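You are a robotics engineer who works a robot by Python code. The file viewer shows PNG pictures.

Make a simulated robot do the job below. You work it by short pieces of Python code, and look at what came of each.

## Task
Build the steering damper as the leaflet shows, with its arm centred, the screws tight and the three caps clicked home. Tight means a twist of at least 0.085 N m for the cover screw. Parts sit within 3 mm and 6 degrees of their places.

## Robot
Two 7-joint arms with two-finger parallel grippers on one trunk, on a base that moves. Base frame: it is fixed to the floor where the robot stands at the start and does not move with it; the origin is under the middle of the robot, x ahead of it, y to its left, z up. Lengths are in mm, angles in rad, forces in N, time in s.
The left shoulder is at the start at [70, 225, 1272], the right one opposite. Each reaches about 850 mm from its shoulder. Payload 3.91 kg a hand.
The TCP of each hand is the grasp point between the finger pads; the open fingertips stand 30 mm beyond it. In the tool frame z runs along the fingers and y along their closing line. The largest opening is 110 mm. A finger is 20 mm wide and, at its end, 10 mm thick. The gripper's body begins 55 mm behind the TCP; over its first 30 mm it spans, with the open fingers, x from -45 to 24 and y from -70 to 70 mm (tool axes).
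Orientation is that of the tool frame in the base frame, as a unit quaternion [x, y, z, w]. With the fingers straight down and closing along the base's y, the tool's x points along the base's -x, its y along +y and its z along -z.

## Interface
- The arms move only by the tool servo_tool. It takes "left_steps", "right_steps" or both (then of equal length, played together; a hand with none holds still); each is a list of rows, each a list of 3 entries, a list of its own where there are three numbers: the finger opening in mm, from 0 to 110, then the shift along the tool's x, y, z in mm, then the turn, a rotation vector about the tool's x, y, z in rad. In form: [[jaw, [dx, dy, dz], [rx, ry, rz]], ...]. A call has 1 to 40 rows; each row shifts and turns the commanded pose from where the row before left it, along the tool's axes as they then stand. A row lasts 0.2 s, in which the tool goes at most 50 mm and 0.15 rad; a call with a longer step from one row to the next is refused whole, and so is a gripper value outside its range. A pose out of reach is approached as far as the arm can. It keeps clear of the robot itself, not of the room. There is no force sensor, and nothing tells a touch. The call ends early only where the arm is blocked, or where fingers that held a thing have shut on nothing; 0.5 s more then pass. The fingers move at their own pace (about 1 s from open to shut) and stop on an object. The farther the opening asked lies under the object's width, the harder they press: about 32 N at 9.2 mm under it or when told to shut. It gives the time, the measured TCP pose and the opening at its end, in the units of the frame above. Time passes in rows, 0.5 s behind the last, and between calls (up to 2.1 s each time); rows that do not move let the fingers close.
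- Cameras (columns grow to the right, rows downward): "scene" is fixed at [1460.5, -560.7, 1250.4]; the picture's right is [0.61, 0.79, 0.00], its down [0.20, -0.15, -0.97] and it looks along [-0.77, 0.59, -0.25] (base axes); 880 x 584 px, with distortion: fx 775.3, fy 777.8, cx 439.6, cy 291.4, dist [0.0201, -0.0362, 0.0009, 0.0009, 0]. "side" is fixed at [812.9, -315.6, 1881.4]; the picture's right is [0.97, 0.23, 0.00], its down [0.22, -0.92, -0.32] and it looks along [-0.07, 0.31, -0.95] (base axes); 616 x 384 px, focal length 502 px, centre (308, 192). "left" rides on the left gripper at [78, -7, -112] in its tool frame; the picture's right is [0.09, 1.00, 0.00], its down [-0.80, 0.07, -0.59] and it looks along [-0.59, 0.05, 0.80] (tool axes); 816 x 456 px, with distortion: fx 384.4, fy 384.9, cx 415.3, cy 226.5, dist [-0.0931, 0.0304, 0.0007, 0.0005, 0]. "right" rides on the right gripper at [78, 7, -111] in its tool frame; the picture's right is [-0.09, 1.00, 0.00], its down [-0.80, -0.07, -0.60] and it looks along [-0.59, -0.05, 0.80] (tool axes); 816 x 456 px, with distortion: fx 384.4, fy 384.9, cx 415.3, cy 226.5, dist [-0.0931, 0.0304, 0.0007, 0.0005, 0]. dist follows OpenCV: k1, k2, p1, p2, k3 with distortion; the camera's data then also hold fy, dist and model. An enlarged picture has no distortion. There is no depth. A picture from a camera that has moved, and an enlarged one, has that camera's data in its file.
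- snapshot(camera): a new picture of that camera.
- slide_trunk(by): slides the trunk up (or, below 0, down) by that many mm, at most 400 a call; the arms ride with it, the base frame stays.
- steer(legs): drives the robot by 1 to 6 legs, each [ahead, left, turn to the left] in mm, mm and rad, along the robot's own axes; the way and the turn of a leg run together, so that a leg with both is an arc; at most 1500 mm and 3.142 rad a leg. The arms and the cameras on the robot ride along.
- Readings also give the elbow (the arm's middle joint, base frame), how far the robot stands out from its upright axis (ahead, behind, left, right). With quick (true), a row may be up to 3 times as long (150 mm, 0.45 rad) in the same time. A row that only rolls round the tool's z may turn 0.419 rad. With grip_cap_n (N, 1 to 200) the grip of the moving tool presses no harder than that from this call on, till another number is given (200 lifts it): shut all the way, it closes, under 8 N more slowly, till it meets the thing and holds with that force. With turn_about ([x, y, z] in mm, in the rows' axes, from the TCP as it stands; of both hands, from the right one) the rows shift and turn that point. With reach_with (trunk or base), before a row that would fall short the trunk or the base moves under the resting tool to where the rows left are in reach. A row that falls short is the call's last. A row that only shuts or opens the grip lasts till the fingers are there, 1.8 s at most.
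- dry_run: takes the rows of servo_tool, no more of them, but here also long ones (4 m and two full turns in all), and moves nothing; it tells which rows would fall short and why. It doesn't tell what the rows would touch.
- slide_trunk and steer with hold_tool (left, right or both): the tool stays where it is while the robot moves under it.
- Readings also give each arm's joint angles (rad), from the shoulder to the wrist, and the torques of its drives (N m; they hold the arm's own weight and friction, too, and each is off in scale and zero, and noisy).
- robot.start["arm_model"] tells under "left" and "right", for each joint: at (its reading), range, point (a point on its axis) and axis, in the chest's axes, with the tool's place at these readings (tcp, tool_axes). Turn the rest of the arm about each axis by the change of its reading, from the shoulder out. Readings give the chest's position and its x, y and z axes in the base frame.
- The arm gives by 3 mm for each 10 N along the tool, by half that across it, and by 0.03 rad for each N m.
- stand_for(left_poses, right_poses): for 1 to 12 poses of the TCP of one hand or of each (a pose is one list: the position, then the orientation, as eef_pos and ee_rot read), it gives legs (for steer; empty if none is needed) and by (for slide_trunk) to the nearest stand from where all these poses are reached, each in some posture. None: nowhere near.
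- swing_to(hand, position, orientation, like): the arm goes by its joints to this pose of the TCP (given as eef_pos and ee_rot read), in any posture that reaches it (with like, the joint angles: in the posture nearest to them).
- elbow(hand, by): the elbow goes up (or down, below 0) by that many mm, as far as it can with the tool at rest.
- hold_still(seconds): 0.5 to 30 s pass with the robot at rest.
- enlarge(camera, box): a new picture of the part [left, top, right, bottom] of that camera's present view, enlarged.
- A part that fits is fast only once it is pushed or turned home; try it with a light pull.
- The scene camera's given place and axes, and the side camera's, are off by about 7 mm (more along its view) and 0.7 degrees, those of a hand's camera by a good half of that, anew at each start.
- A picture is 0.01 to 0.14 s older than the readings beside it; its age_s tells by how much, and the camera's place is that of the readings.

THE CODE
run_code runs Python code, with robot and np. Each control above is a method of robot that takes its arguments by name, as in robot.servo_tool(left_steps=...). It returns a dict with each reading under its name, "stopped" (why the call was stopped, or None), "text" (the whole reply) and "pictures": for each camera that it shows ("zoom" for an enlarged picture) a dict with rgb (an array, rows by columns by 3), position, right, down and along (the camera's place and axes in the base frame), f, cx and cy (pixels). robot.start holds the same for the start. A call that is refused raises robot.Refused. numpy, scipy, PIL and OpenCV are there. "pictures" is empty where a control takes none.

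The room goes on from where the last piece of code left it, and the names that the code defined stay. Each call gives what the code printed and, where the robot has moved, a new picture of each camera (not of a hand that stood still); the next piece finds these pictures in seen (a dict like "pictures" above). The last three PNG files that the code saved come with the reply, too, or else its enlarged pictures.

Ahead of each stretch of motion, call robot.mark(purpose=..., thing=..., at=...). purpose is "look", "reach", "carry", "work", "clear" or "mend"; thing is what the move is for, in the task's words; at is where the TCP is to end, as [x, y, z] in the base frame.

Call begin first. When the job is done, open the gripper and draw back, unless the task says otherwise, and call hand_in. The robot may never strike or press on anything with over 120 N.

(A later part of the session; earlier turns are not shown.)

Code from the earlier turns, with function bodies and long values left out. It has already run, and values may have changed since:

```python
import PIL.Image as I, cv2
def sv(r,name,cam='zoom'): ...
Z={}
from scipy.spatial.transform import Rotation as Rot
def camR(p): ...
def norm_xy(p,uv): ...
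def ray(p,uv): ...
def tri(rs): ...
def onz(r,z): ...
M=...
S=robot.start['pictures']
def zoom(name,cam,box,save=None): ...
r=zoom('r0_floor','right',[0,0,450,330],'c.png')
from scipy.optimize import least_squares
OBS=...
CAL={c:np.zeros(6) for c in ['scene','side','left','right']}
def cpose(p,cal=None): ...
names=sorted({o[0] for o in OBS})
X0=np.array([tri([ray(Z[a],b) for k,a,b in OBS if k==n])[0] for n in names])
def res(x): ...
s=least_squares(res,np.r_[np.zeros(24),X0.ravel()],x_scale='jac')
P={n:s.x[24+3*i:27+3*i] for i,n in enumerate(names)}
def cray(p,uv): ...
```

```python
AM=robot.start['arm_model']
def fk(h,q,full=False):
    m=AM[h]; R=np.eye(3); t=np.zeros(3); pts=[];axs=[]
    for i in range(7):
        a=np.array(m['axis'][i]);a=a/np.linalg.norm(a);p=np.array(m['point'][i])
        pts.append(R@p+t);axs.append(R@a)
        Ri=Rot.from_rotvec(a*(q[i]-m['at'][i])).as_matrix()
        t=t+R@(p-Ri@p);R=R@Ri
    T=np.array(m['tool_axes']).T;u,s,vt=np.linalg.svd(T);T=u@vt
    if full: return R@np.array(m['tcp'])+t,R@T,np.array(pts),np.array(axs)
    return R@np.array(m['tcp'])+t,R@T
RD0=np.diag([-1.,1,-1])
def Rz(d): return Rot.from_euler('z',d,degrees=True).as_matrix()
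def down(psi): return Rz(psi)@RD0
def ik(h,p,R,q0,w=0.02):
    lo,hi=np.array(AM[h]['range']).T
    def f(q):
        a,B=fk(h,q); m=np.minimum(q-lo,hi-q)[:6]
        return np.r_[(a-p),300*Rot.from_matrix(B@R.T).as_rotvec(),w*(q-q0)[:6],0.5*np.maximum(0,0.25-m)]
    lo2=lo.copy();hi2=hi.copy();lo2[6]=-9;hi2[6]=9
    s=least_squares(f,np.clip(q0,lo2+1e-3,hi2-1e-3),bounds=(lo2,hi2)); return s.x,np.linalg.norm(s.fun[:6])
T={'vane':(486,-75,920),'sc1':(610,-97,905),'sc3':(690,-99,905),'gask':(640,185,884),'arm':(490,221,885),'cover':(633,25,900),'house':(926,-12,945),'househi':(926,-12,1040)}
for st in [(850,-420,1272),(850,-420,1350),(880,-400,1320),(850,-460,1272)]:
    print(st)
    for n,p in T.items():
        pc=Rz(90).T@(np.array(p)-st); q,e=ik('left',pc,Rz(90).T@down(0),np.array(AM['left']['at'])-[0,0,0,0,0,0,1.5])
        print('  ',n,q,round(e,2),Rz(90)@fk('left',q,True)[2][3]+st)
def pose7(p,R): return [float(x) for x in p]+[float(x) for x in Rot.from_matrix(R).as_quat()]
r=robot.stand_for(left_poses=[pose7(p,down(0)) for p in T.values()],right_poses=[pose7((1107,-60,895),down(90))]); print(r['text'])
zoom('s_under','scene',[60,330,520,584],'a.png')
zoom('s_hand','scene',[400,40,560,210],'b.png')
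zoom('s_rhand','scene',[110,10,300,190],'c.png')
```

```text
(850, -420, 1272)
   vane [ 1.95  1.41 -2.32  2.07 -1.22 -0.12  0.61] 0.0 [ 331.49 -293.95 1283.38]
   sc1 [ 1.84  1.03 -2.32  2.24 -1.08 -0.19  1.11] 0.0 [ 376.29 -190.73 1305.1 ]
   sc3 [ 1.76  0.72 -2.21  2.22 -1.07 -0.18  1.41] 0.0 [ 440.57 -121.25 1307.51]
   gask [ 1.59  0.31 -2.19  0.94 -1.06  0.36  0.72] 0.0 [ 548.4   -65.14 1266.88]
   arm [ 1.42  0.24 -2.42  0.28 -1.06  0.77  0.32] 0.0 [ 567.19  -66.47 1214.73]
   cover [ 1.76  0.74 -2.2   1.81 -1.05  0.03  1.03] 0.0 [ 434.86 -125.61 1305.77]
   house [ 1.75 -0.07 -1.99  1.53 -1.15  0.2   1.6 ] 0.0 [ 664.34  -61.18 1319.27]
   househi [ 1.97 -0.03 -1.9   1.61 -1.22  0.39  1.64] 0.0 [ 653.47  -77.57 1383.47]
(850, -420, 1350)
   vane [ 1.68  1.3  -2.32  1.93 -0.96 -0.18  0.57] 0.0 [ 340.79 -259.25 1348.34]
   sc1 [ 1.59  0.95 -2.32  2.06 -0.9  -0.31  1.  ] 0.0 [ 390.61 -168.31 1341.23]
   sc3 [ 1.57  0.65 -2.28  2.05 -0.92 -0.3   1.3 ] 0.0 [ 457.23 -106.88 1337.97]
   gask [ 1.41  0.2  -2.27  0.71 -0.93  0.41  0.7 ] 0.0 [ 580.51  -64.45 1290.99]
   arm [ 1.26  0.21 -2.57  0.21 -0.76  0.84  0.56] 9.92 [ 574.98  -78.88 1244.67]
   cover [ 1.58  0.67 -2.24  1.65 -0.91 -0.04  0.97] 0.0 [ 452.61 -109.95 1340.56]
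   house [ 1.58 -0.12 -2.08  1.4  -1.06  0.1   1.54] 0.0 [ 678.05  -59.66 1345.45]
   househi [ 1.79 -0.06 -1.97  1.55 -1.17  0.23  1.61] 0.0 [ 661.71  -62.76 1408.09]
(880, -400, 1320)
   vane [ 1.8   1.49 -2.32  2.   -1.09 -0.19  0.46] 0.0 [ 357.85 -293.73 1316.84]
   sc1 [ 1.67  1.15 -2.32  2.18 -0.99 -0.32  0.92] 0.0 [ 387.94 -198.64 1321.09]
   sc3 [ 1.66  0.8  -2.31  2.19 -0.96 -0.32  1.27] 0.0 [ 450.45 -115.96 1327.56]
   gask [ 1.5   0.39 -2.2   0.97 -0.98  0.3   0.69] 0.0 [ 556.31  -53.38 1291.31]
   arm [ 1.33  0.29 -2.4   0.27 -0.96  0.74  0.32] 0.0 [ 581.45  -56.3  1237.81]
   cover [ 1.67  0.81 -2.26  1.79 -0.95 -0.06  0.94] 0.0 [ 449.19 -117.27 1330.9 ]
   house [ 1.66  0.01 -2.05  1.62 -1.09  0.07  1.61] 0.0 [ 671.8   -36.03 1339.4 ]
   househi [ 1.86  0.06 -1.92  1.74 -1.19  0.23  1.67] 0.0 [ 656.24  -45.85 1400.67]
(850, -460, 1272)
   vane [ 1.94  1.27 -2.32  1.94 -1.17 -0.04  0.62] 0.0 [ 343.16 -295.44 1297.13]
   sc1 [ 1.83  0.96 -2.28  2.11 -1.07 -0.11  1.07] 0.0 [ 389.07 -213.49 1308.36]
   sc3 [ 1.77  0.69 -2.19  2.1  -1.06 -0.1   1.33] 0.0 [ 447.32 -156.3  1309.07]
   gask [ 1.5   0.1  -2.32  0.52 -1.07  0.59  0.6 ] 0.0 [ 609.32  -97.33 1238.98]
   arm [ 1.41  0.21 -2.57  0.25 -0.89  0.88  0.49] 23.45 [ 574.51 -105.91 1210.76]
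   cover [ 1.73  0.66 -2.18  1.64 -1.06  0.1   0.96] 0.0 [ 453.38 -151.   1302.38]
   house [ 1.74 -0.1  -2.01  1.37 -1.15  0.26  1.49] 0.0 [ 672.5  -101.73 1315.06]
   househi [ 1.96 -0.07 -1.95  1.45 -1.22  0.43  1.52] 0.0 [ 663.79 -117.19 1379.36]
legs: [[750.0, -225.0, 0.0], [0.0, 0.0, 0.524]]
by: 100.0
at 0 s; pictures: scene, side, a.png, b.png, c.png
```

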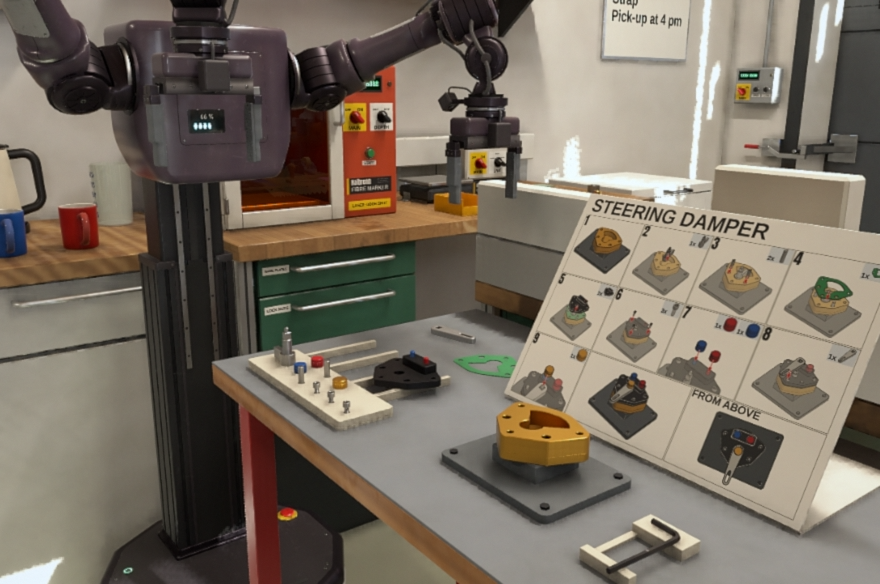

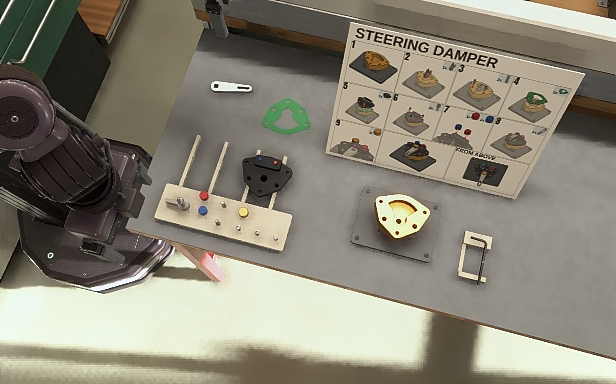

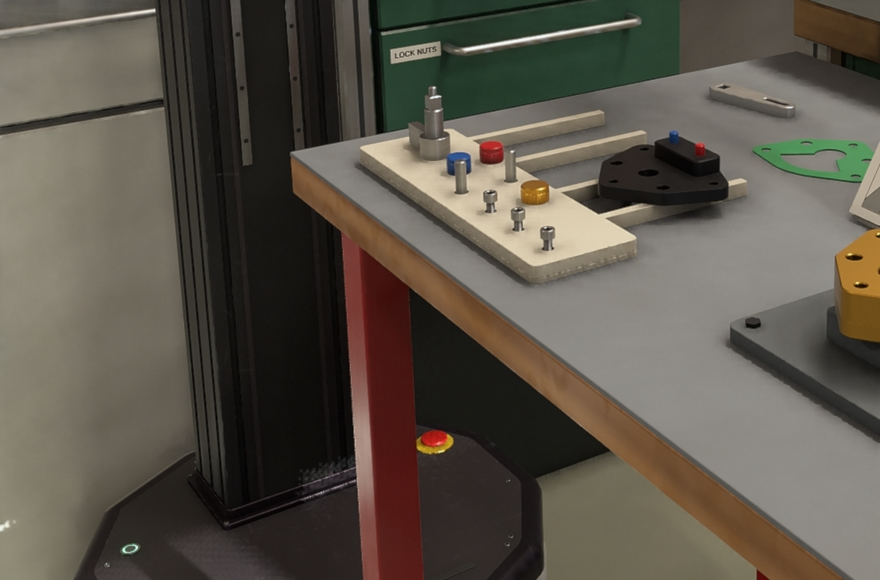

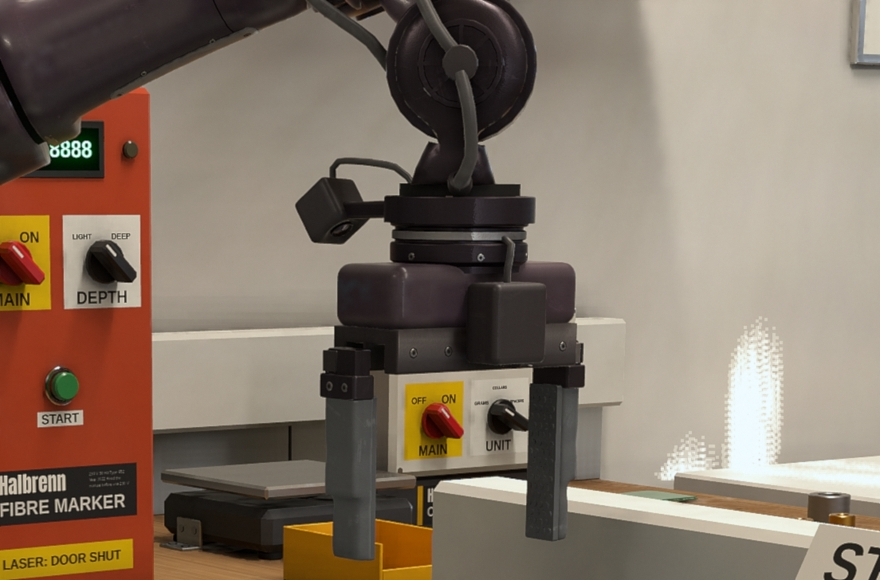

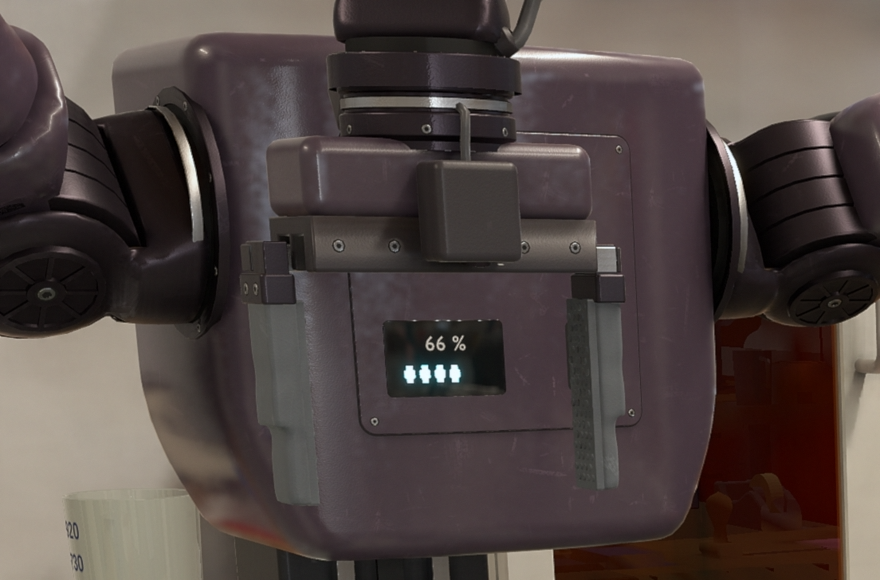

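```python
def proj(p,X):
    o,R=cpose(p); v=(np.asarray(X,float).reshape(-1,3)-o)@R; x=v[:,0]/v[:,2];y=v[:,1]/v[:,2]
    if p.get('dist') is not None:
        k1,k2,p1,p2,k3=p['dist'];r2=x*x+y*y;g=1+k1*r2+k2*r2*r2
        x,y=x*g+2*p1*x*y+p2*(r2+2*x*x),y*g+p1*(r2+2*y*y)+2*p2*x*y
    return np.c_[x*p['f']+p['cx'],y*p.get('fy',p['f'])+p['cy']]
LAST=dict(robot.start)
def look(name,cam,X,zm=6,save=None):
    p=robot.snapshot(camera=cam)['pictures'][cam];p['cam']=cam
    H,W=p['rgb'].shape[:2]; u,v=proj(p,X)[0]; w=W/zm/1.125/2;h=H/zm/1.14/2
    u=np.clip(u,w,W-w);v=np.clip(v,h,H-h)
    zoom(name,cam,[u-w,v-h,u+w,v+h],save); Z[name]['rd']={k:v for k,v in LAST.items() if k not in('pictures','text','arm_model')}
    return Z[name]
def show(name,save,curves=(),pts=(),crop=None,sc=1,gamma=1.0,grid=0):
    p=Z[name] if isinstance(name,str) else name; im=p['rgb']
    x0,y0,x1,y1=crop or (0,0,im.shape[1],im.shape[0])
    im=cv2.resize(im[y0:y1,x0:x1],None,fx=sc,fy=sc,interpolation=cv2.INTER_CUBIC)
    im=np.ascontiguousarray((255*(im/255.)**gamma).astype(np.uint8))
    f=lambda uv:(((uv-[x0,y0]+.5)*sc-.5)*16).round().astype(np.int32)
    cols=[(255,0,255),(0,255,255),(255,60,0),(0,255,0),(60,60,255)]
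    for i,c in enumerate(curves):
        col=cols[0]
        if isinstance(c,tuple): c,j=c; col=cols[j]
        cv2.polylines(im,[f(proj(p,c))],False,col,1,cv2.LINE_AA,4)
    for X in pts:
        cv2.circle(im,tuple(int(a) for a in f(proj(p,X))[0]),32,(255,0,0),-1,cv2.LINE_AA,4)
    if grid:
        for x in range((x0//grid+1)*grid,x1,grid):
            X=int((x-x0+.5)*sc);cv2.line(im,(X,0),(X,8),(255,255,0),1);cv2.putText(im,str(x),(X-12,20),0,.38,(255,255,0),1)
        for y in range((y0//grid+1)*grid,y1,grid):
            Y=int((y-y0+.5)*sc);cv2.line(im,(0,Y),(8,Y),(255,255,0),1);cv2.putText(im,str(y),(10,Y+4),0,.38,(255,255,0),1)
    if save: I.fromarray(im).save(save)
    return im
def circ(c,r,a0=0,a1=360,n=60,R=np.eye(3)):
    a=np.radians(np.linspace(a0,a1,n)); return np.asarray(c,float)+(r*np.c_[np.cos(a),np.sin(a),0*a])@R.T
spots={'vane':(480,-75,893),'caps':(545,-70,878),'screws':(650,-90,875),'cover':(633,28,878),'gask':(640,185,855),'arm':(505,224,860),'house':(926,-5,905),'key':(1095,-50,866)}
for n,X in spots.items():
    look('S_'+n,'scene',X); look('D_'+n,'side',X)
for n in ['vane','caps','screws','cover','gask']: look('R0_'+n,'right',spots[n],5)
for n in ['cover','gask','arm']: look('L0_'+n,'left',spots[n],4)
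look('S_lhand','scene',(522,274,1100),6);look('S_rhand','scene',(512,-179,1185),6)
show('S_vane','a.png',crop=(240,90,640,490),sc=2,grid=20)
show('S_screws','b.png',crop=(240,140,660,440),sc=2,grid=20)
zoom('leaf2','scene',[650,228,720,275],'c.png')
print(Z['S_vane']['f'],Z['D_vane']['f'])
```

```text
5213.9 3400.1
at 0 s; pictures: a.png, b.png, c.png
```

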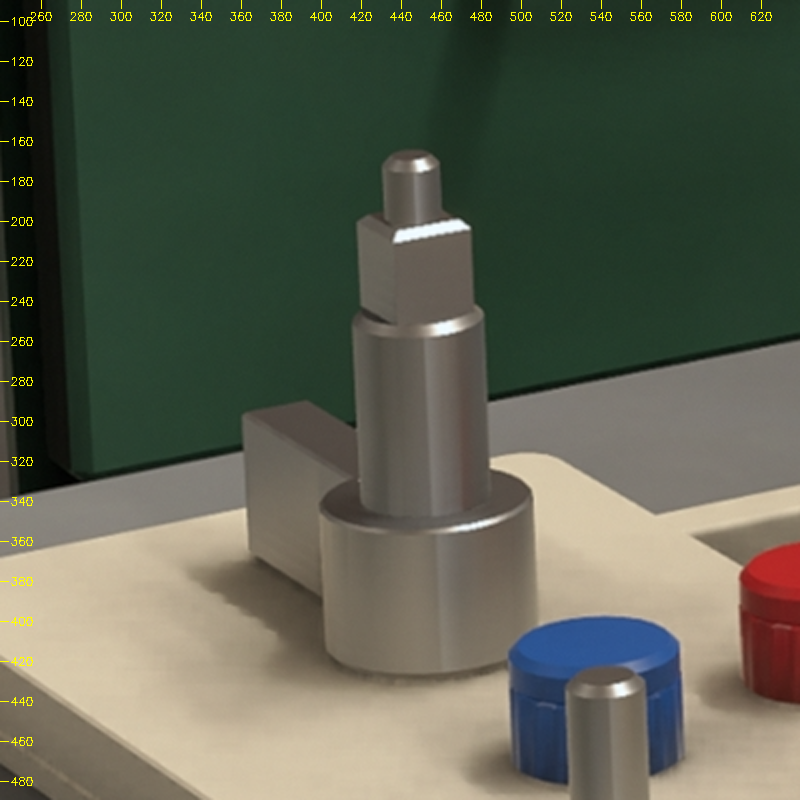

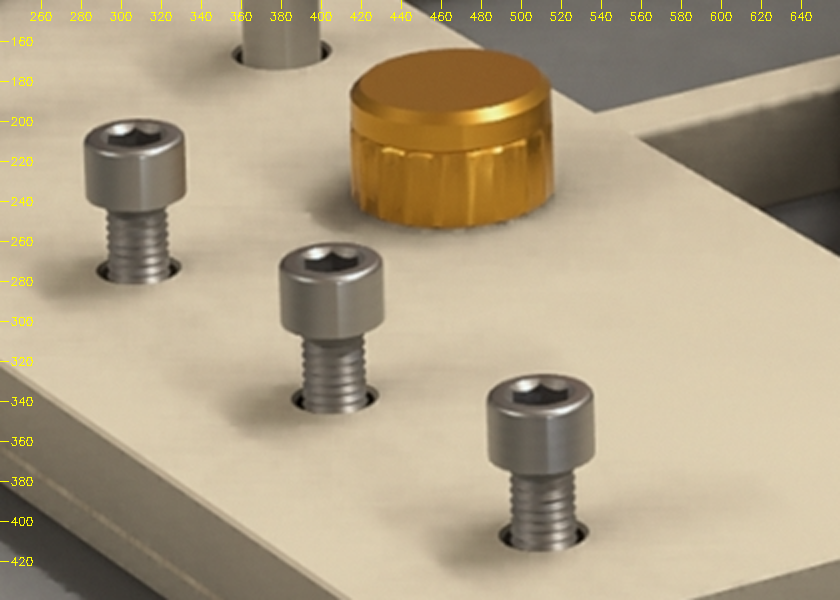

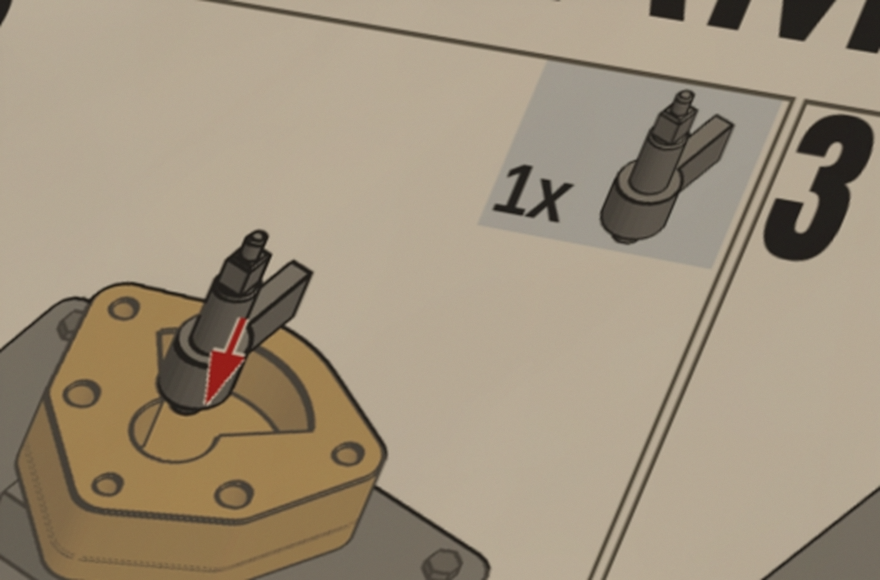

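```python
from scipy.ndimage import map_coordinates, gaussian_filter
_G={}
def gim(p,sig):
    k=(id(p),sig)
    if k not in _G:
        if len(_G)>24: _G.clear()
        _G[k]=(p,gaussian_filter(np.sqrt(p['rgb'].astype(float)/255)*255,(sig,sig,0)))
    return _G[k][1]
def edges(p,curves,w,sig=1.0,thr=1.5):
    im=gim(p,sig);U=[];N=[]
    for c in curves:
        uv=proj(p,c);t=np.gradient(uv,axis=0);t/=np.linalg.norm(t,axis=1)[:,None]+1e-12
        U.append(uv);N.append(np.c_[t[:,1],-t[:,0]])
    U=np.vstack(U);N=np.vstack(N);s=np.arange(-w-.5,w+.51,.25)
    Q=U[:,None]+N[:,None]*s[None,:,None]
    v=np.stack([map_coordinates(im[...,c],[Q[...,1],Q[...,0]],order=1,mode='nearest') for c in range(3)],-1)
    g=np.linalg.norm(gaussian_filter(v,(0,2,0),order=(0,1,0),mode='nearest'),axis=2)*4/1.73
    j=(g*np.exp(-(s/(1.6*w))**2)).argmax(1);gm=g[np.arange(len(j)),j]
    ok=(gm>thr)&(j>1)&(j<len(s)-2)&(U[:,0]>2)&(U[:,1]>2)&(U[:,0]<im.shape[1]-3)&(U[:,1]<im.shape[0]-3)
    return U+N*s[j][:,None],N,ok*np.sqrt(np.minimum(gm,10)/10)
def fit(model,par,free,pics,ws=(8,5,3,2,2),pri=None,verb=True):
    par=dict(par);pics=[Z[a] if isinstance(a,str) else a for a in pics];p0=dict(par)
    for w in ws:
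        E=[edges(p,model(par,p),w) for p in pics]
        def f(x):
            q=dict(par);q.update(zip(free,x+np.array([par[k] for k in free])))
            r=[((proj(p,np.vstack(model(q,p)))-e[0])*e[1]).sum(1)*e[2] for p,e in zip(pics,E)]
            if pri: r.append(np.array([(q[k]-p0[k])/v/5 for k,v in pri.items()]*25))
            return np.concatenate(r)
        s=least_squares(f,np.zeros(len(free)),loss='soft_l1' if w>3 else 'cauchy',f_scale=max(.5,w/5))
        for k,d in zip(free,s.x): par[k]+=float(d)
    if verb: print({k:round(par[k],2) for k in free},'med',round(float(np.median(abs(s.fun[s.fun!=0]))),2),'n',int((s.fun!=0).sum()),'/',len(s.fun))
    return par
def seg(a,b,n=12): return np.linspace(np.asarray(a,float),np.asarray(b,float),n)
def azi(p,c,R=np.eye(3)):
    d=R.T@(cpose(p)[0]-np.asarray(c,float)); return np.degrees(np.arctan2(d[1],d[0])),np.hypot(d[0],d[1])
def sil(p,c,r,z0,z1,n=12,R=np.eye(3),sides=(1,-1)):
    a,D=azi(p,c,R);b=np.degrees(np.arccos(min(r/D,.99)));out=[]
    for s in sides:
        e=r*np.array([np.cos(np.radians(a+s*b)),np.sin(np.radians(a+s*b)),0]);out.append(c+seg(e+[0,0,z0],e+[0,0,z1],n)@R.T)
    return out
def arc(p,c,r,z,near=True,span=75,n=24,R=np.eye(3)):
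    a=azi(p,c,R)[0]+(0 if near else 180); return circ(np.asarray(c)+R@[0,0,z],r,a-span,a+span,n,R)
def C_(q): return np.array([q['x'],q['y'],q['z']])
def R_(q): return Rot.from_rotvec(np.radians([q.get('tx',0),q.get('ty',0),0])).as_matrix()@Rz(q.get('a',0))
GEO=dict(sx=44.7,sy=25.9,fy=-30,dx=30.8,dy=-8,rs=3.7,rd=4.7,rb=12.5,rw=38,ro=48)
def holes(q): return {'L':(-q['sx'],q['sy'],0),'R':(q['sx'],q['sy'],0),'F':(0,q['fy'],0),'dL':(-q['dx'],q['dy'],0),'dR':(q['dx'],q['dy'],0)}
def m_gask(q,p):
    cs=[circ(c,q['rd'] if k[0]=='d' else q['rs'],n=30) for k,c in holes(q).items()]
    cs+=[circ((0,0,0),q['rb'],150,390,40),circ((0,0,0),q['rw'],45,135,40),circ((0,0,0),q['ro'],72,108,20),circ((0,q['fy'],0),q['rf'],235,305,12),circ(holes(q)['R'],q['rf'],-20,50,12),circ(holes(q)['L'],q['rf'],130,200,12)]
    return [C_(q)+c@R_(q).T for c in cs]
gk=dict(GEO,x=640.2,y=191,z=855.4,a=190.2,rf=10)
gk=fit(m_gask,gk,['x','y','a','sx','sy','fy','dx','dy','rs','rd','rb','rw','ro','rf'],['R0_gask','L0_gask','D_gask'])
def m_house(q,p):
    cs=[circ(c,q['rd'] if k[0]=='d' else q['rs'],n=30) for k,c in holes(q).items()]
    cs+=[circ((0,0,0),q['rb'],150,390,40),circ((0,0,0),q['rw'],45,135,40)]
    return [C_(q)+c@R_(q).T for c in cs]
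hs=dict(gk,x=926.3,y=-12.7,z=912.4,a=-1.55,rs=4.2,rd=5.2,rb=13.3,rw=39)
hs=fit(m_house,hs,['x','y','a','rs','rd','rb','rw'],['D_house'],ws=(3,2,2))
show('R0_gask','a.png',m_gask(gk,0))
show('D_house','b.png',m_house(hs,0)+[circ(C_(hs)-[0,0,17],5.5)],crop=(140,40,480,340),sc=2.5)
show('S_house','c.png',m_house(hs,0)+[circ(C_(hs)-[0,0,17],38,100,140)],crop=(100,50,800,400),sc=1.5)
```

```text
{'x': 640.24, 'y': 191.24, 'a': 190.14, 'sx': 44.98, 'sy': 25.95, 'fy': -29.74, 'dx': 30.9, 'dy': -7.89, 'rs': 3.88, 'rd': 4.9, 'rb': 12.68, 'rw': 39.93, 'ro': 51.78, 'rf': 11.0} med 0.22 n 850 / 858
{'x': 926.35, 'y': -12.97, 'a': -1.6, 'rs': 4.12, 'rd': 5.12, 'rb': 13.45, 'rw': 39.69} med 0.25 n 230 / 230
at 0 s; pictures: a.png, b.png, c.png
```

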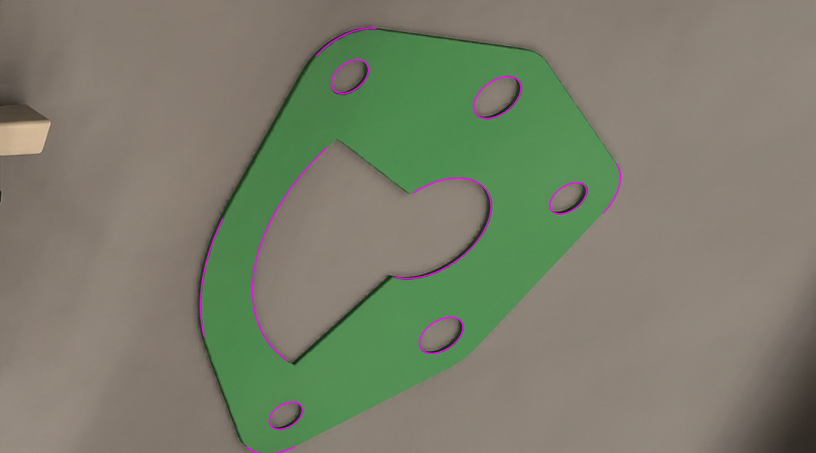

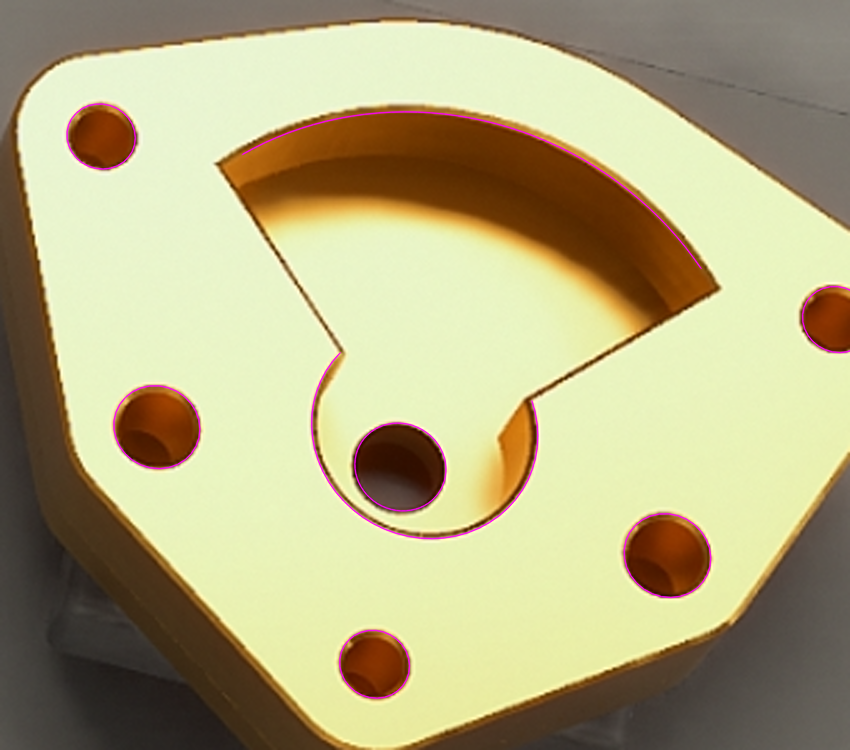

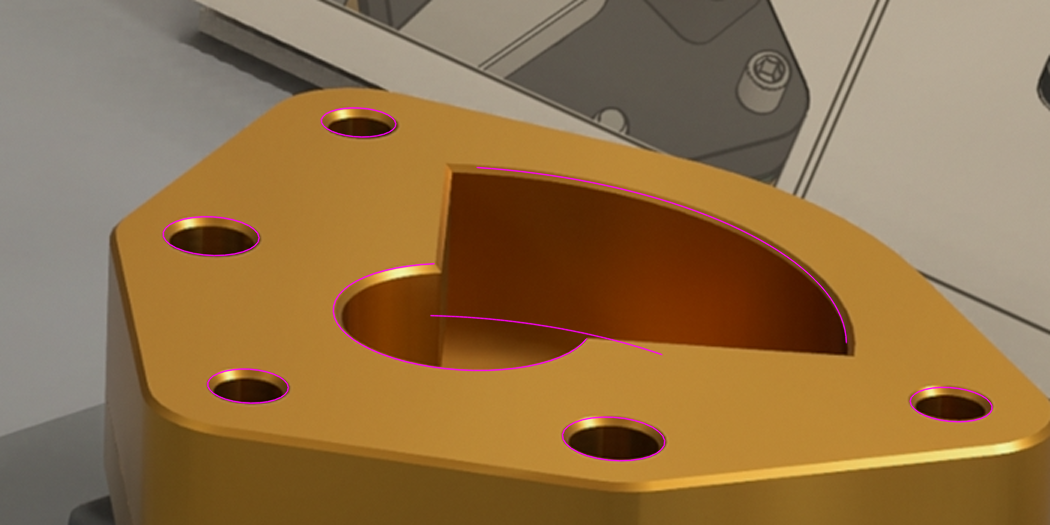

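```python
def m_cyl(q,p):
    c=C_(q);R=R_(q);r=q['r'];ch=q['ch'];h=q['h']
    cs=sil(p,c,r,-h+1,-ch-.5,R=R)+[arc(p,c,r,-h,True,60,R=R)]
    if p['cam']=='scene': cs+=[arc(p,c,r-ch,0,False,40,R=R)]
    else: cs+=[arc(p,c,r,-ch,False,80,R=R)]
    return cs
PT={}
for n,r,h,ch,pics in [('dow1',4,23,1,['S_caps','R0_caps','D_caps']),('dow2',4,23,1,['S_caps','R0_caps','D_caps']),('red',9,12,1,['S_caps','R0_caps','D_caps']),('blue',9,12,1,['S_caps','R0_caps','D_caps']),('gold',10,11.5,1,['S_screws','R0_screws','D_screws']),('sc1',5,6,.5,['S_screws','R0_screws','D_screws']),('sc2',5,6,.5,['S_screws','R0_screws','D_screws']),('sc3',5,6,.5,['S_screws','R0_screws','D_screws'])]:
    print(n,end=' ');PT[n]=fit(m_cyl,dict(x=P[n][0],y=P[n][1],z=P[n][2],r=r,h=h,ch=ch),['x','y','z','r','h'],pics,ws=(4,3,2,2))
def rect(x0,x1,y0,y1,z,n=12,m=0.): return [seg((x0+m,y0,z),(x1-m,y0,z),n),seg((x1,y0+m,z),(x1,y1-m,z),n),seg((x1-m,y1,z),(x0+m,y1,z),n),seg((x0,y1-m,z),(x0,y0+m,z),n)]
def tf(q,cs): return [C_(q)+np.asarray(c)@R_(q).T for c in cs]
def m_vane(q,p):  # origin hub bottom, vane along local +y
    c=C_(q);R=R_(q)
    cs=sil(p,c,q['rh'],1,q['hh']-1,R=R)+sil(p,c,q['r1'],q['hh']+1,q['h1']-1,R=R)+sil(p,c,3,q['h2']+1,q['h3']-1,R=R)
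    if p['cam']=='scene': cs+=[arc(p,c,q['rh'],0,True,50,R=R),arc(p,c,2.2,q['h3'],False,40,R=R),arc(p,c,q['r1'],q['hh'],True,60,R=R)]
    else: cs+=[arc(p,c,2.2,q['h3'],False,180,R=R)]
    w=q['w'];cs+=tf(q,[seg((w,22,q['hh']),(w,q['L']-1,q['hh'])),seg((-w,25,q['hh']),(-w,q['L']-1,q['hh'])),seg((-w+.5,q['L'],q['hh']),(w-.5,q['L'],q['hh']))])
    return cs
vn=dict(x=485.7,y=-74.6,z=866.7,a=88.4,rh=11.5,hh=16,r1=7,h1=37,h2=47,h3=55,w=4,L=38)
vn=fit(m_vane,vn,['x','y','z','a','rh','hh','r1','h3','w','L'],['S_vane','D_vane','R0_vane'],ws=(5,3,2,2))
def m_cover(q,p):
    cs=[circ(c,q['rd'] if k[0]=='d' else q['rs'],n=30) for k,c in holes(q).items()]+[circ((0,0,0),q['rb'],n=40)]
    cs+=rect(-q['bx'],q['bx'],q['by0'],q['by1'],q['bh'],m=5)
    cs=tf(q,cs)
    for s in(-1,1):
        c=C_(q)+R_(q)@[s*q['px'],q['py'],0];cs+=sil(p,c,3,q['bh']+.5,q['ph']-1,R=R_(q))+[arc(p,c,3,q['bh'],True,60,R=R_(q)),arc(p,c,3,q['ph']-.8,False,60,R=R_(q))]
    return cs
cvr=dict(gk,x=633.2,y=20.4,z=875.9,a=-1.7,rs=3.5,rd=4.6,rb=7.6,bx=29,by0=24,by1=45,bh=12,px=17,py=34,ph=19.5)
cvr=fit(m_cover,cvr,['x','y','z','a','rs','rd','rb','bx','by0','by1','bh','px','py','ph'],['S_cover','D_cover','R0_cover'],ws=(5,3,2,2))
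def m_arm(q,p):
    s=q['s'];L=q['L'];r0=q['r0'];r1=q['r1'];al=np.arcsin((r0-r1)/L);n=np.array([np.sin(al),np.cos(al),0]);m=n*[1,-1,1];e=np.array([L,0,0])
    return tf(q,rect(-s,s,-s,s,0,m=.7)+[circ((0,0,0),r0,90,270,24),circ(e,r1,-80,80,20),seg(r0*n,e+r1*n,30),seg(r0*m,e+r1*m,30)])
am=dict(x=466.7,y=217.9,z=863.5,a=8.8,s=6,L=73,r0=12,r1=7)
am=fit(m_arm,am,['x','y','z','a','s','L','r0','r1'],['S_arm','D_arm','L0_arm'],ws=(5,3,2,2))
a=show('S_vane',None,m_vane(vn,Z['S_vane'])+tf(vn,rect(-5,5,-5,5,37)+rect(-5,5,-5,5,46)),crop=(330,140,540,450),sc=2.5)
b=show('D_vane',None,m_vane(vn,Z['D_vane']),crop=(200,110,400,265),sc=5)
I.fromarray(np.hstack([a,b])).save('a.png')
show('S_cover','b.png',m_cover(cvr,Z['S_cover'])+tf(cvr,[circ((45,26,-11),11,-60,20),circ((0,-30,-11),11,230,320)]),gamma=.6,crop=(120,130,760,450),sc=2)
a=show('S_arm',None,m_arm(am,0),crop=(240,200,640,370),sc=3);b=show('D_arm',None,m_arm(am,0),crop=(150,120,450,250),sc=4)
I.fromarray(np.vstack([a,b])).save('c.png')
```

```text
dow1 {'x': np.float64(565.05), 'y': np.float64(-95.41), 'z': np.float64(890.58), 'r': 4.09, 'h': 24.29} med 0.47 n 214 / 216
dow2 {'x': np.float64(566.13), 'y': np.float64(-55.58), 'z': np.float64(888.89), 'r': 4.08, 'h': 22.62} med 0.52 n 213 / 216
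red {'x': np.float64(520.35), 'y': np.float64(-45.73), 'z': np.float64(879.54), 'r': 8.92, 'h': 12.73} med 0.43 n 216 / 216
blue {'x': np.float64(527.67), 'y': np.float64(-77.11), 'z': np.float64(879.61), 'r': 8.94, 'h': 12.71} med 0.27 n 206 / 216
gold {'x': np.float64(611.36), 'y': np.float64(-61.69), 'z': np.float64(878.97), 'r': 9.7, 'h': 12.01} med 0.45 n 204 / 216
sc1 {'x': np.float64(610.16), 'y': np.float64(-96.79), 'z': np.float64(880.98), 'r': 4.75, 'h': 6.2} med 0.28 n 216 / 216
sc2 {'x': np.float64(650.1), 'y': np.float64(-97.85), 'z': np.float64(881.08), 'r': 4.79, 'h': 6.16} med 0.25 n 215 / 216
sc3 {'x': np.float64(690.0), 'y': np.float64(-99.01), 'z': np.float64(881.16), 'r': 4.8, 'h': 6.11} med 0.26 n 215 / 216
{'x': 485.66, 'y': -75.16, 'z': 866.32, 'a': 87.09, 'rh': 11.41, 'hh': 16.01, 'r1': 6.96, 'h3': 55.01, 'w': 3.96, 'L': 39.34} med 0.4 n 391 / 444
{'x': 633.28, 'y': 20.39, 'z': 875.87, 'a': -1.65, 'rs': 3.56, 'rd': 4.77, 'rb': 7.69, 'bx': 28.01, 'by0': 23.16, 'by1': 45.63, 'bh': 11.9, 'px': 17.01, 'py': 33.73, 'ph': 20.63} med 0.41 n 1127 / 1146
{'x': 466.56, 'y': 218.36, 'z': 862.91, 'a': 8.01, 's': 4.95, 'L': 75.12, 'r0': 12.92, 'r1': 7.28} med 0.25 n 364 / 456
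at 0 s; pictures: a.png, b.png, c.png
```

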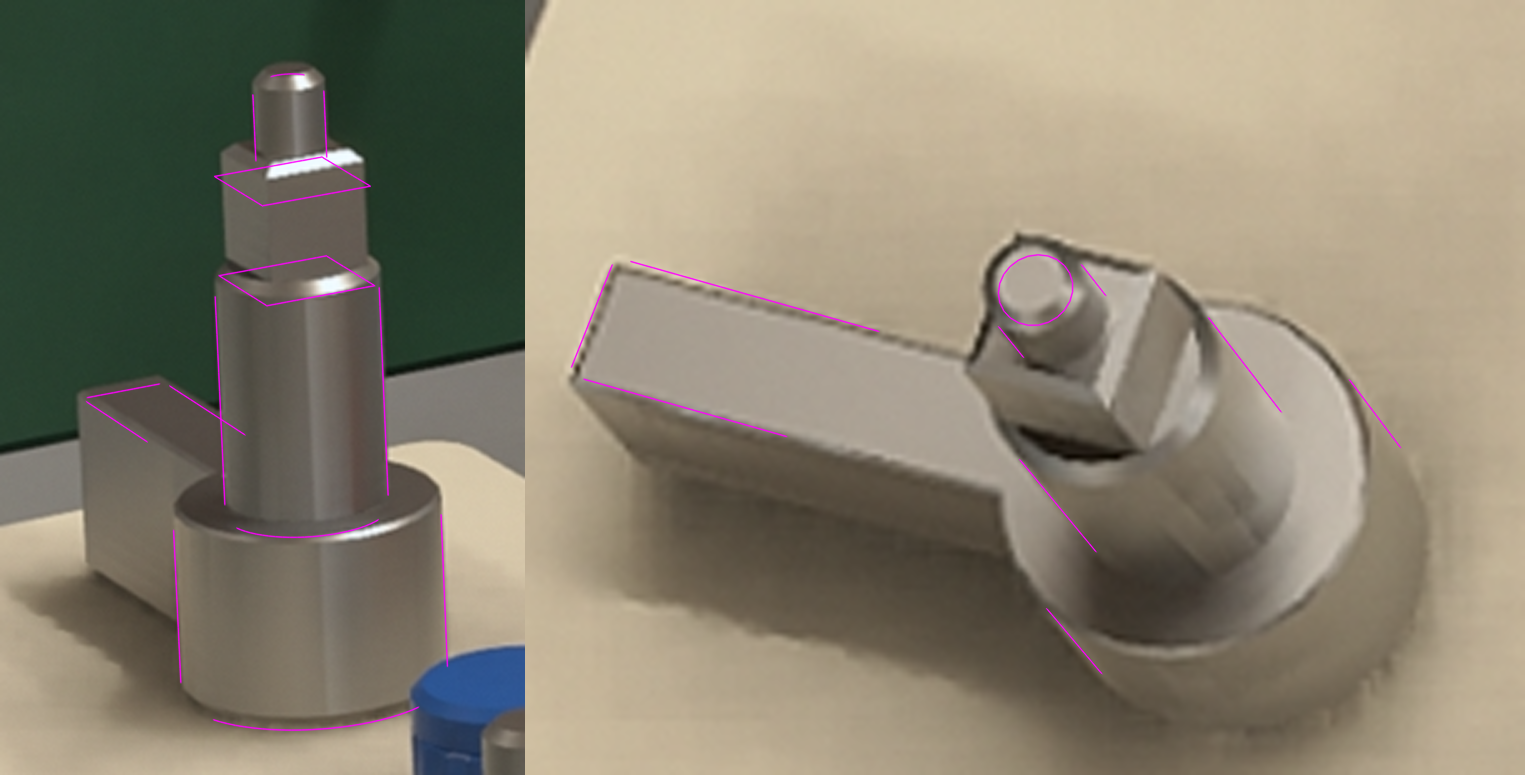

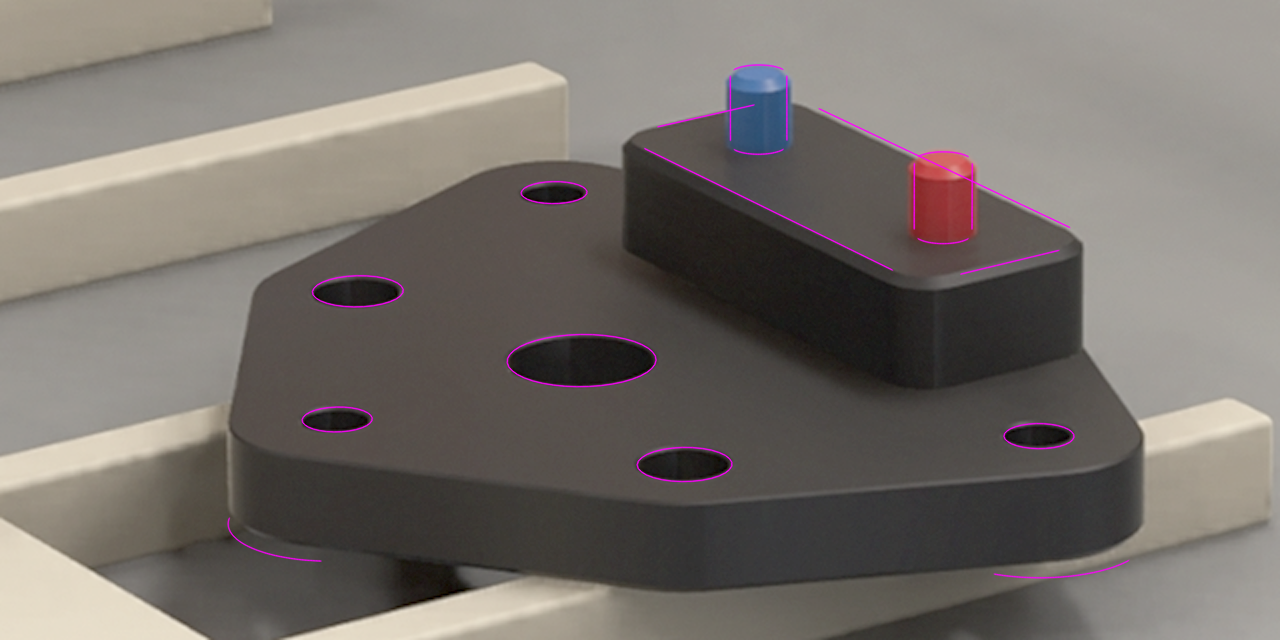

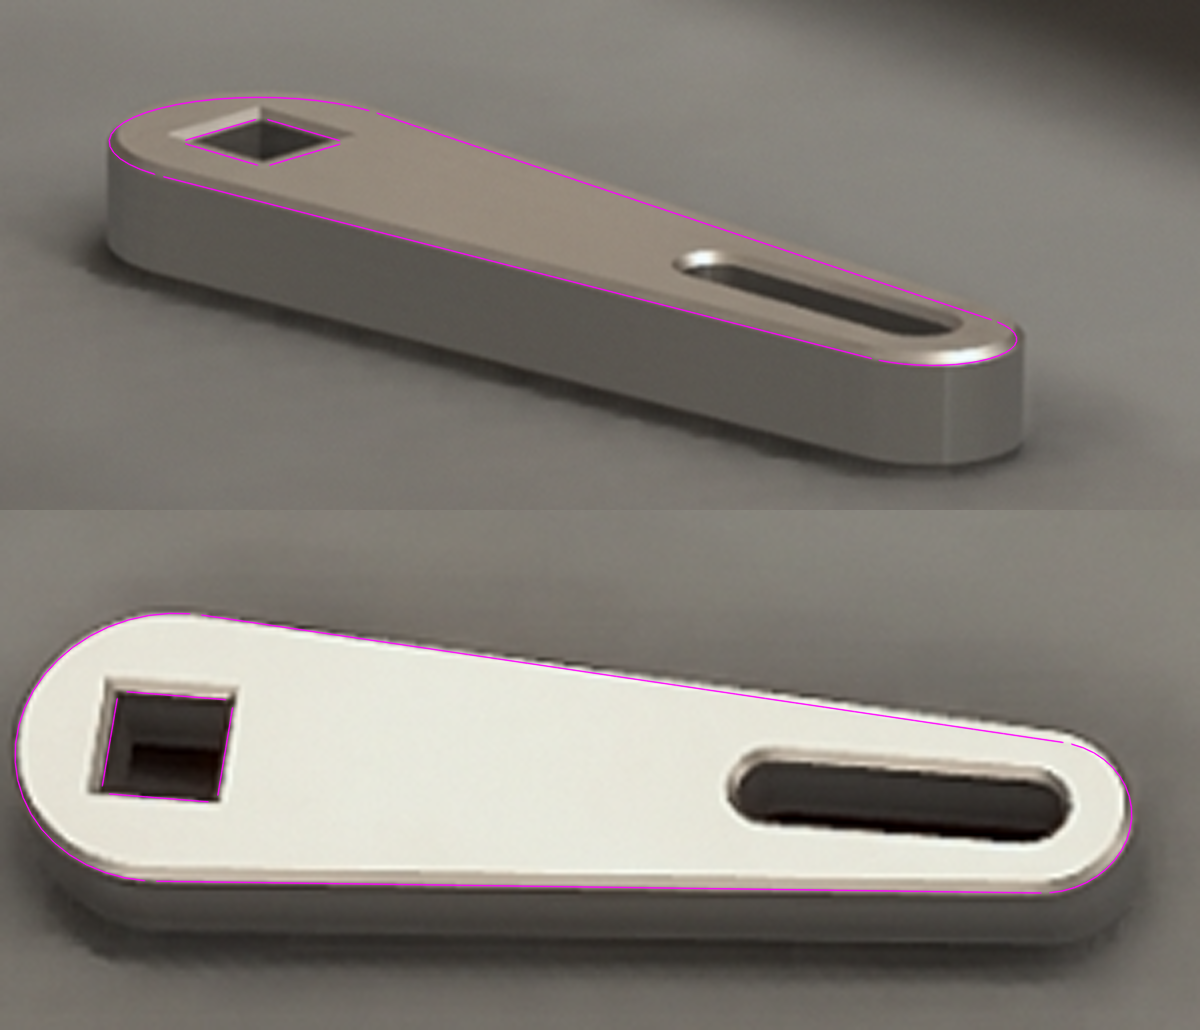

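```python
LOG=[]
def rec(r,pr=True,hands=('left','right')):
    global LAST
    LAST=dict(LAST,**{k:v for k,v in r.items()}); d={k:v for k,v in r.items() if k not in('pictures',)}
    d['cams']={c:{a:b for a,b in p.items() if a!='rgb'} for c,p in r.get('pictures',{}).items()}; LOG.append(d)
    if pr:
        print('t',r.get('t'),'stopped',r['stopped'],'chest',r.get('chest position'))
        for h in hands: print(h,r[h+'_eef_pos'],r[h+'_ee_rot'],'w',r[h+'_gripper_width'],'q',r[h+'_joint angles'],'tau',r[h+'_joint torques'])
    return r
rec(robot.start,False)
robot.mark(purpose='reach',thing='vane shaft',at=[196,52,1109])
r=rec(robot.steer(legs=[[0,-738,1.571]])); print(r['text']); print(r['pictures'].keys())
```

```text
t 4.4 stopped None chest [465.4, -459.3, 1271.6]
left [191.5, 56.4, 1108.9] [0.708, -0.706, 0.002, 0.0] w 109.8 q [2.154, 0.761, -2.094, 1.587, -1.464, 0.407, 2.309] tau [13.54, -4.46, 6.57, -2.97, -0.11, 0.23, 0.09]
right [645.5, 47.4, 1191.2] [0.709, -0.706, 0.002, 0.001] w 109.9 q [2.346, 0.51, -2.117, 1.578, -1.463, 0.654, 2.487] tau [16.1, 0.25, 5.03, -3.69, -0.09, 0.0, -0.06]
t: 4.4
left_eef_pos: [191.5, 56.4, 1108.9]
left_ee_rot: [0.708, -0.706, 0.002, 0.0]
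left_gripper_width: 109.8
left_joint angles: [2.154, 0.761, -2.094, 1.587, -1.464, 0.407, 2.309]
left_joint torques: [13.54, -4.46, 6.57, -2.97, -0.11, 0.23, 0.09]
left_elbow: [47.9, -201.0, 1388.7]
right_eef_pos: [645.5, 47.4, 1191.2]
right_ee_rot: [0.709, -0.706, 0.002, 0.001]
right_gripper_width: 109.9
right_joint angles: [2.346, 0.51, -2.117, 1.578, -1.463, 0.654, 2.487]
right_joint torques: [16.1, 0.25, 5.03, -3.69, -0.09, 0.0, -0.06]
right_elbow: [821.4, -192.2, 1451.1]
trunk travel left (down, up): [-767.0, 173.0]
robot x, y, heading: [464.1, -462.6, 1.574]
stands out: [575.0, 265.0, 500.0, 434.0]
chest position: [465.4, -459.3, 1271.6]
chest axes: [[-0.0031, 1.0, -0.0045], [-1.0, -0.0031, -0.001], [-0.0011, 0.0045, 1.0]]
cut short: leg 1
dict_keys([])
at 4 s; pictures: scene, right, left, side
```

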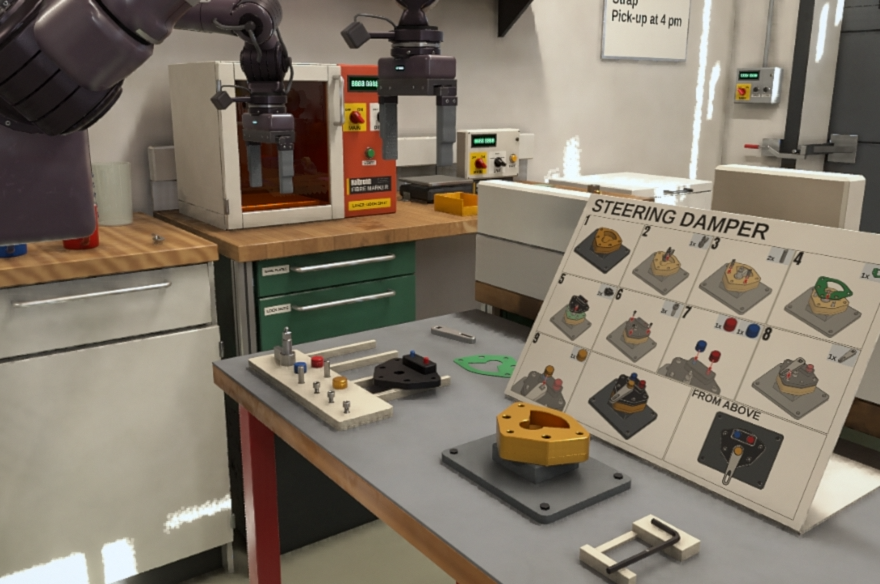

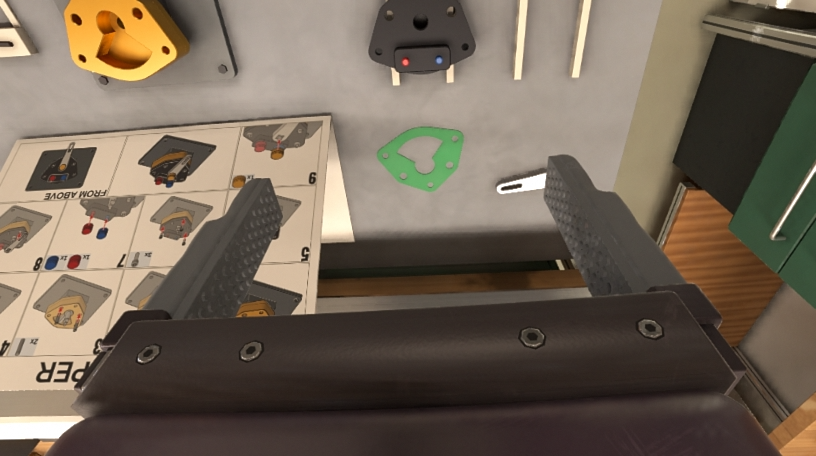

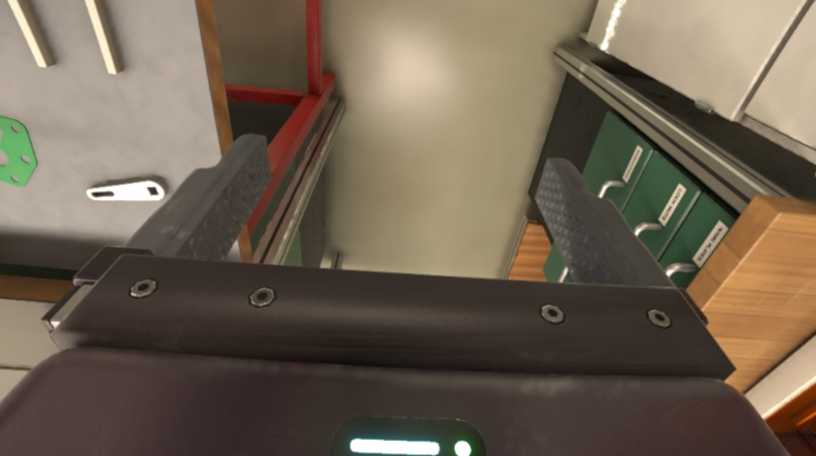

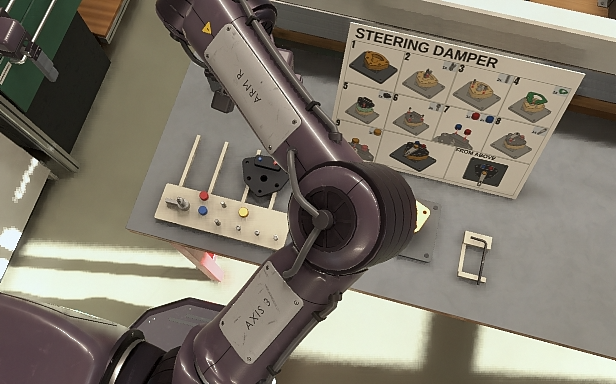

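```python
for n in ['cover','gask','house']: look('R1_'+n,'right',spots[n],4)
for n in ['gask','arm']: look('L1_'+n,'left',spots[n],4)
look('S1_lhand','scene',LAST['left_eef_pos'],6);look('S1_rhand','scene',LAST['right_eef_pos'],6)
print(Z['R1_gask']['position'],Z['L1_arm']['position'])
robot.mark(purpose='reach',thing='vane shaft',at=[546,122,1109])
r=rec(robot.steer(legs=[[62,-358,0]])); print(r['text'][-330:])
for n in ['gask','arm']: look('L2_'+n,'left',spots[n],3.5)
look('S2_lhand','scene',LAST['left_eef_pos'],6)
print(Z['L2_arm']['position'])
```

```text
[ 637.7  -30.  1301.5] [ 199.4  -22.3 1221.2]
t 7.3 stopped None chest [827.3, -396.5, 1272.5]
left [550.9, 119.3, 1109.5] [0.708, -0.706, 0.001, 0.001] w 109.8 q [2.152, 0.761, -2.094, 1.587, -1.464, 0.407, 2.309] tau [13.68, -3.72, 6.55, -2.55, -0.24, 0.09, 0.15]
right [1004.7, 110.0, 1189.4] [0.709, -0.706, 0.001, 0.001] w 109.9 q [2.346, 0.51, -2.119, 1.578, -1.463, 0.654, 2.487] tau [15.97, 0.44, 5.27, -3.96, -0.09, 0.02, -0.03]
4, 5.27, -3.96, -0.09, 0.02, -0.03]
right_elbow: [1178.9, -131.2, 1453.0]
trunk travel left (down, up): [-767.0, 173.0]
robot x, y, heading: [826.1, -400.8, 1.577]
stands out: [576.0, 265.0, 498.0, 436.0]
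chest position: [827.3, -396.5, 1272.5]
chest axes: [[-0.0034, 1.0, -0.0047], [-1.0, -0.0034, 0.0003], [0.0003, 0.0047, 1.0]]
[ 558.5   40.8 1220.5]
at 7 s; pictures: scene, right, left, side, 100_zoom.png, 102_zoom.png, 104_zoom.png
```

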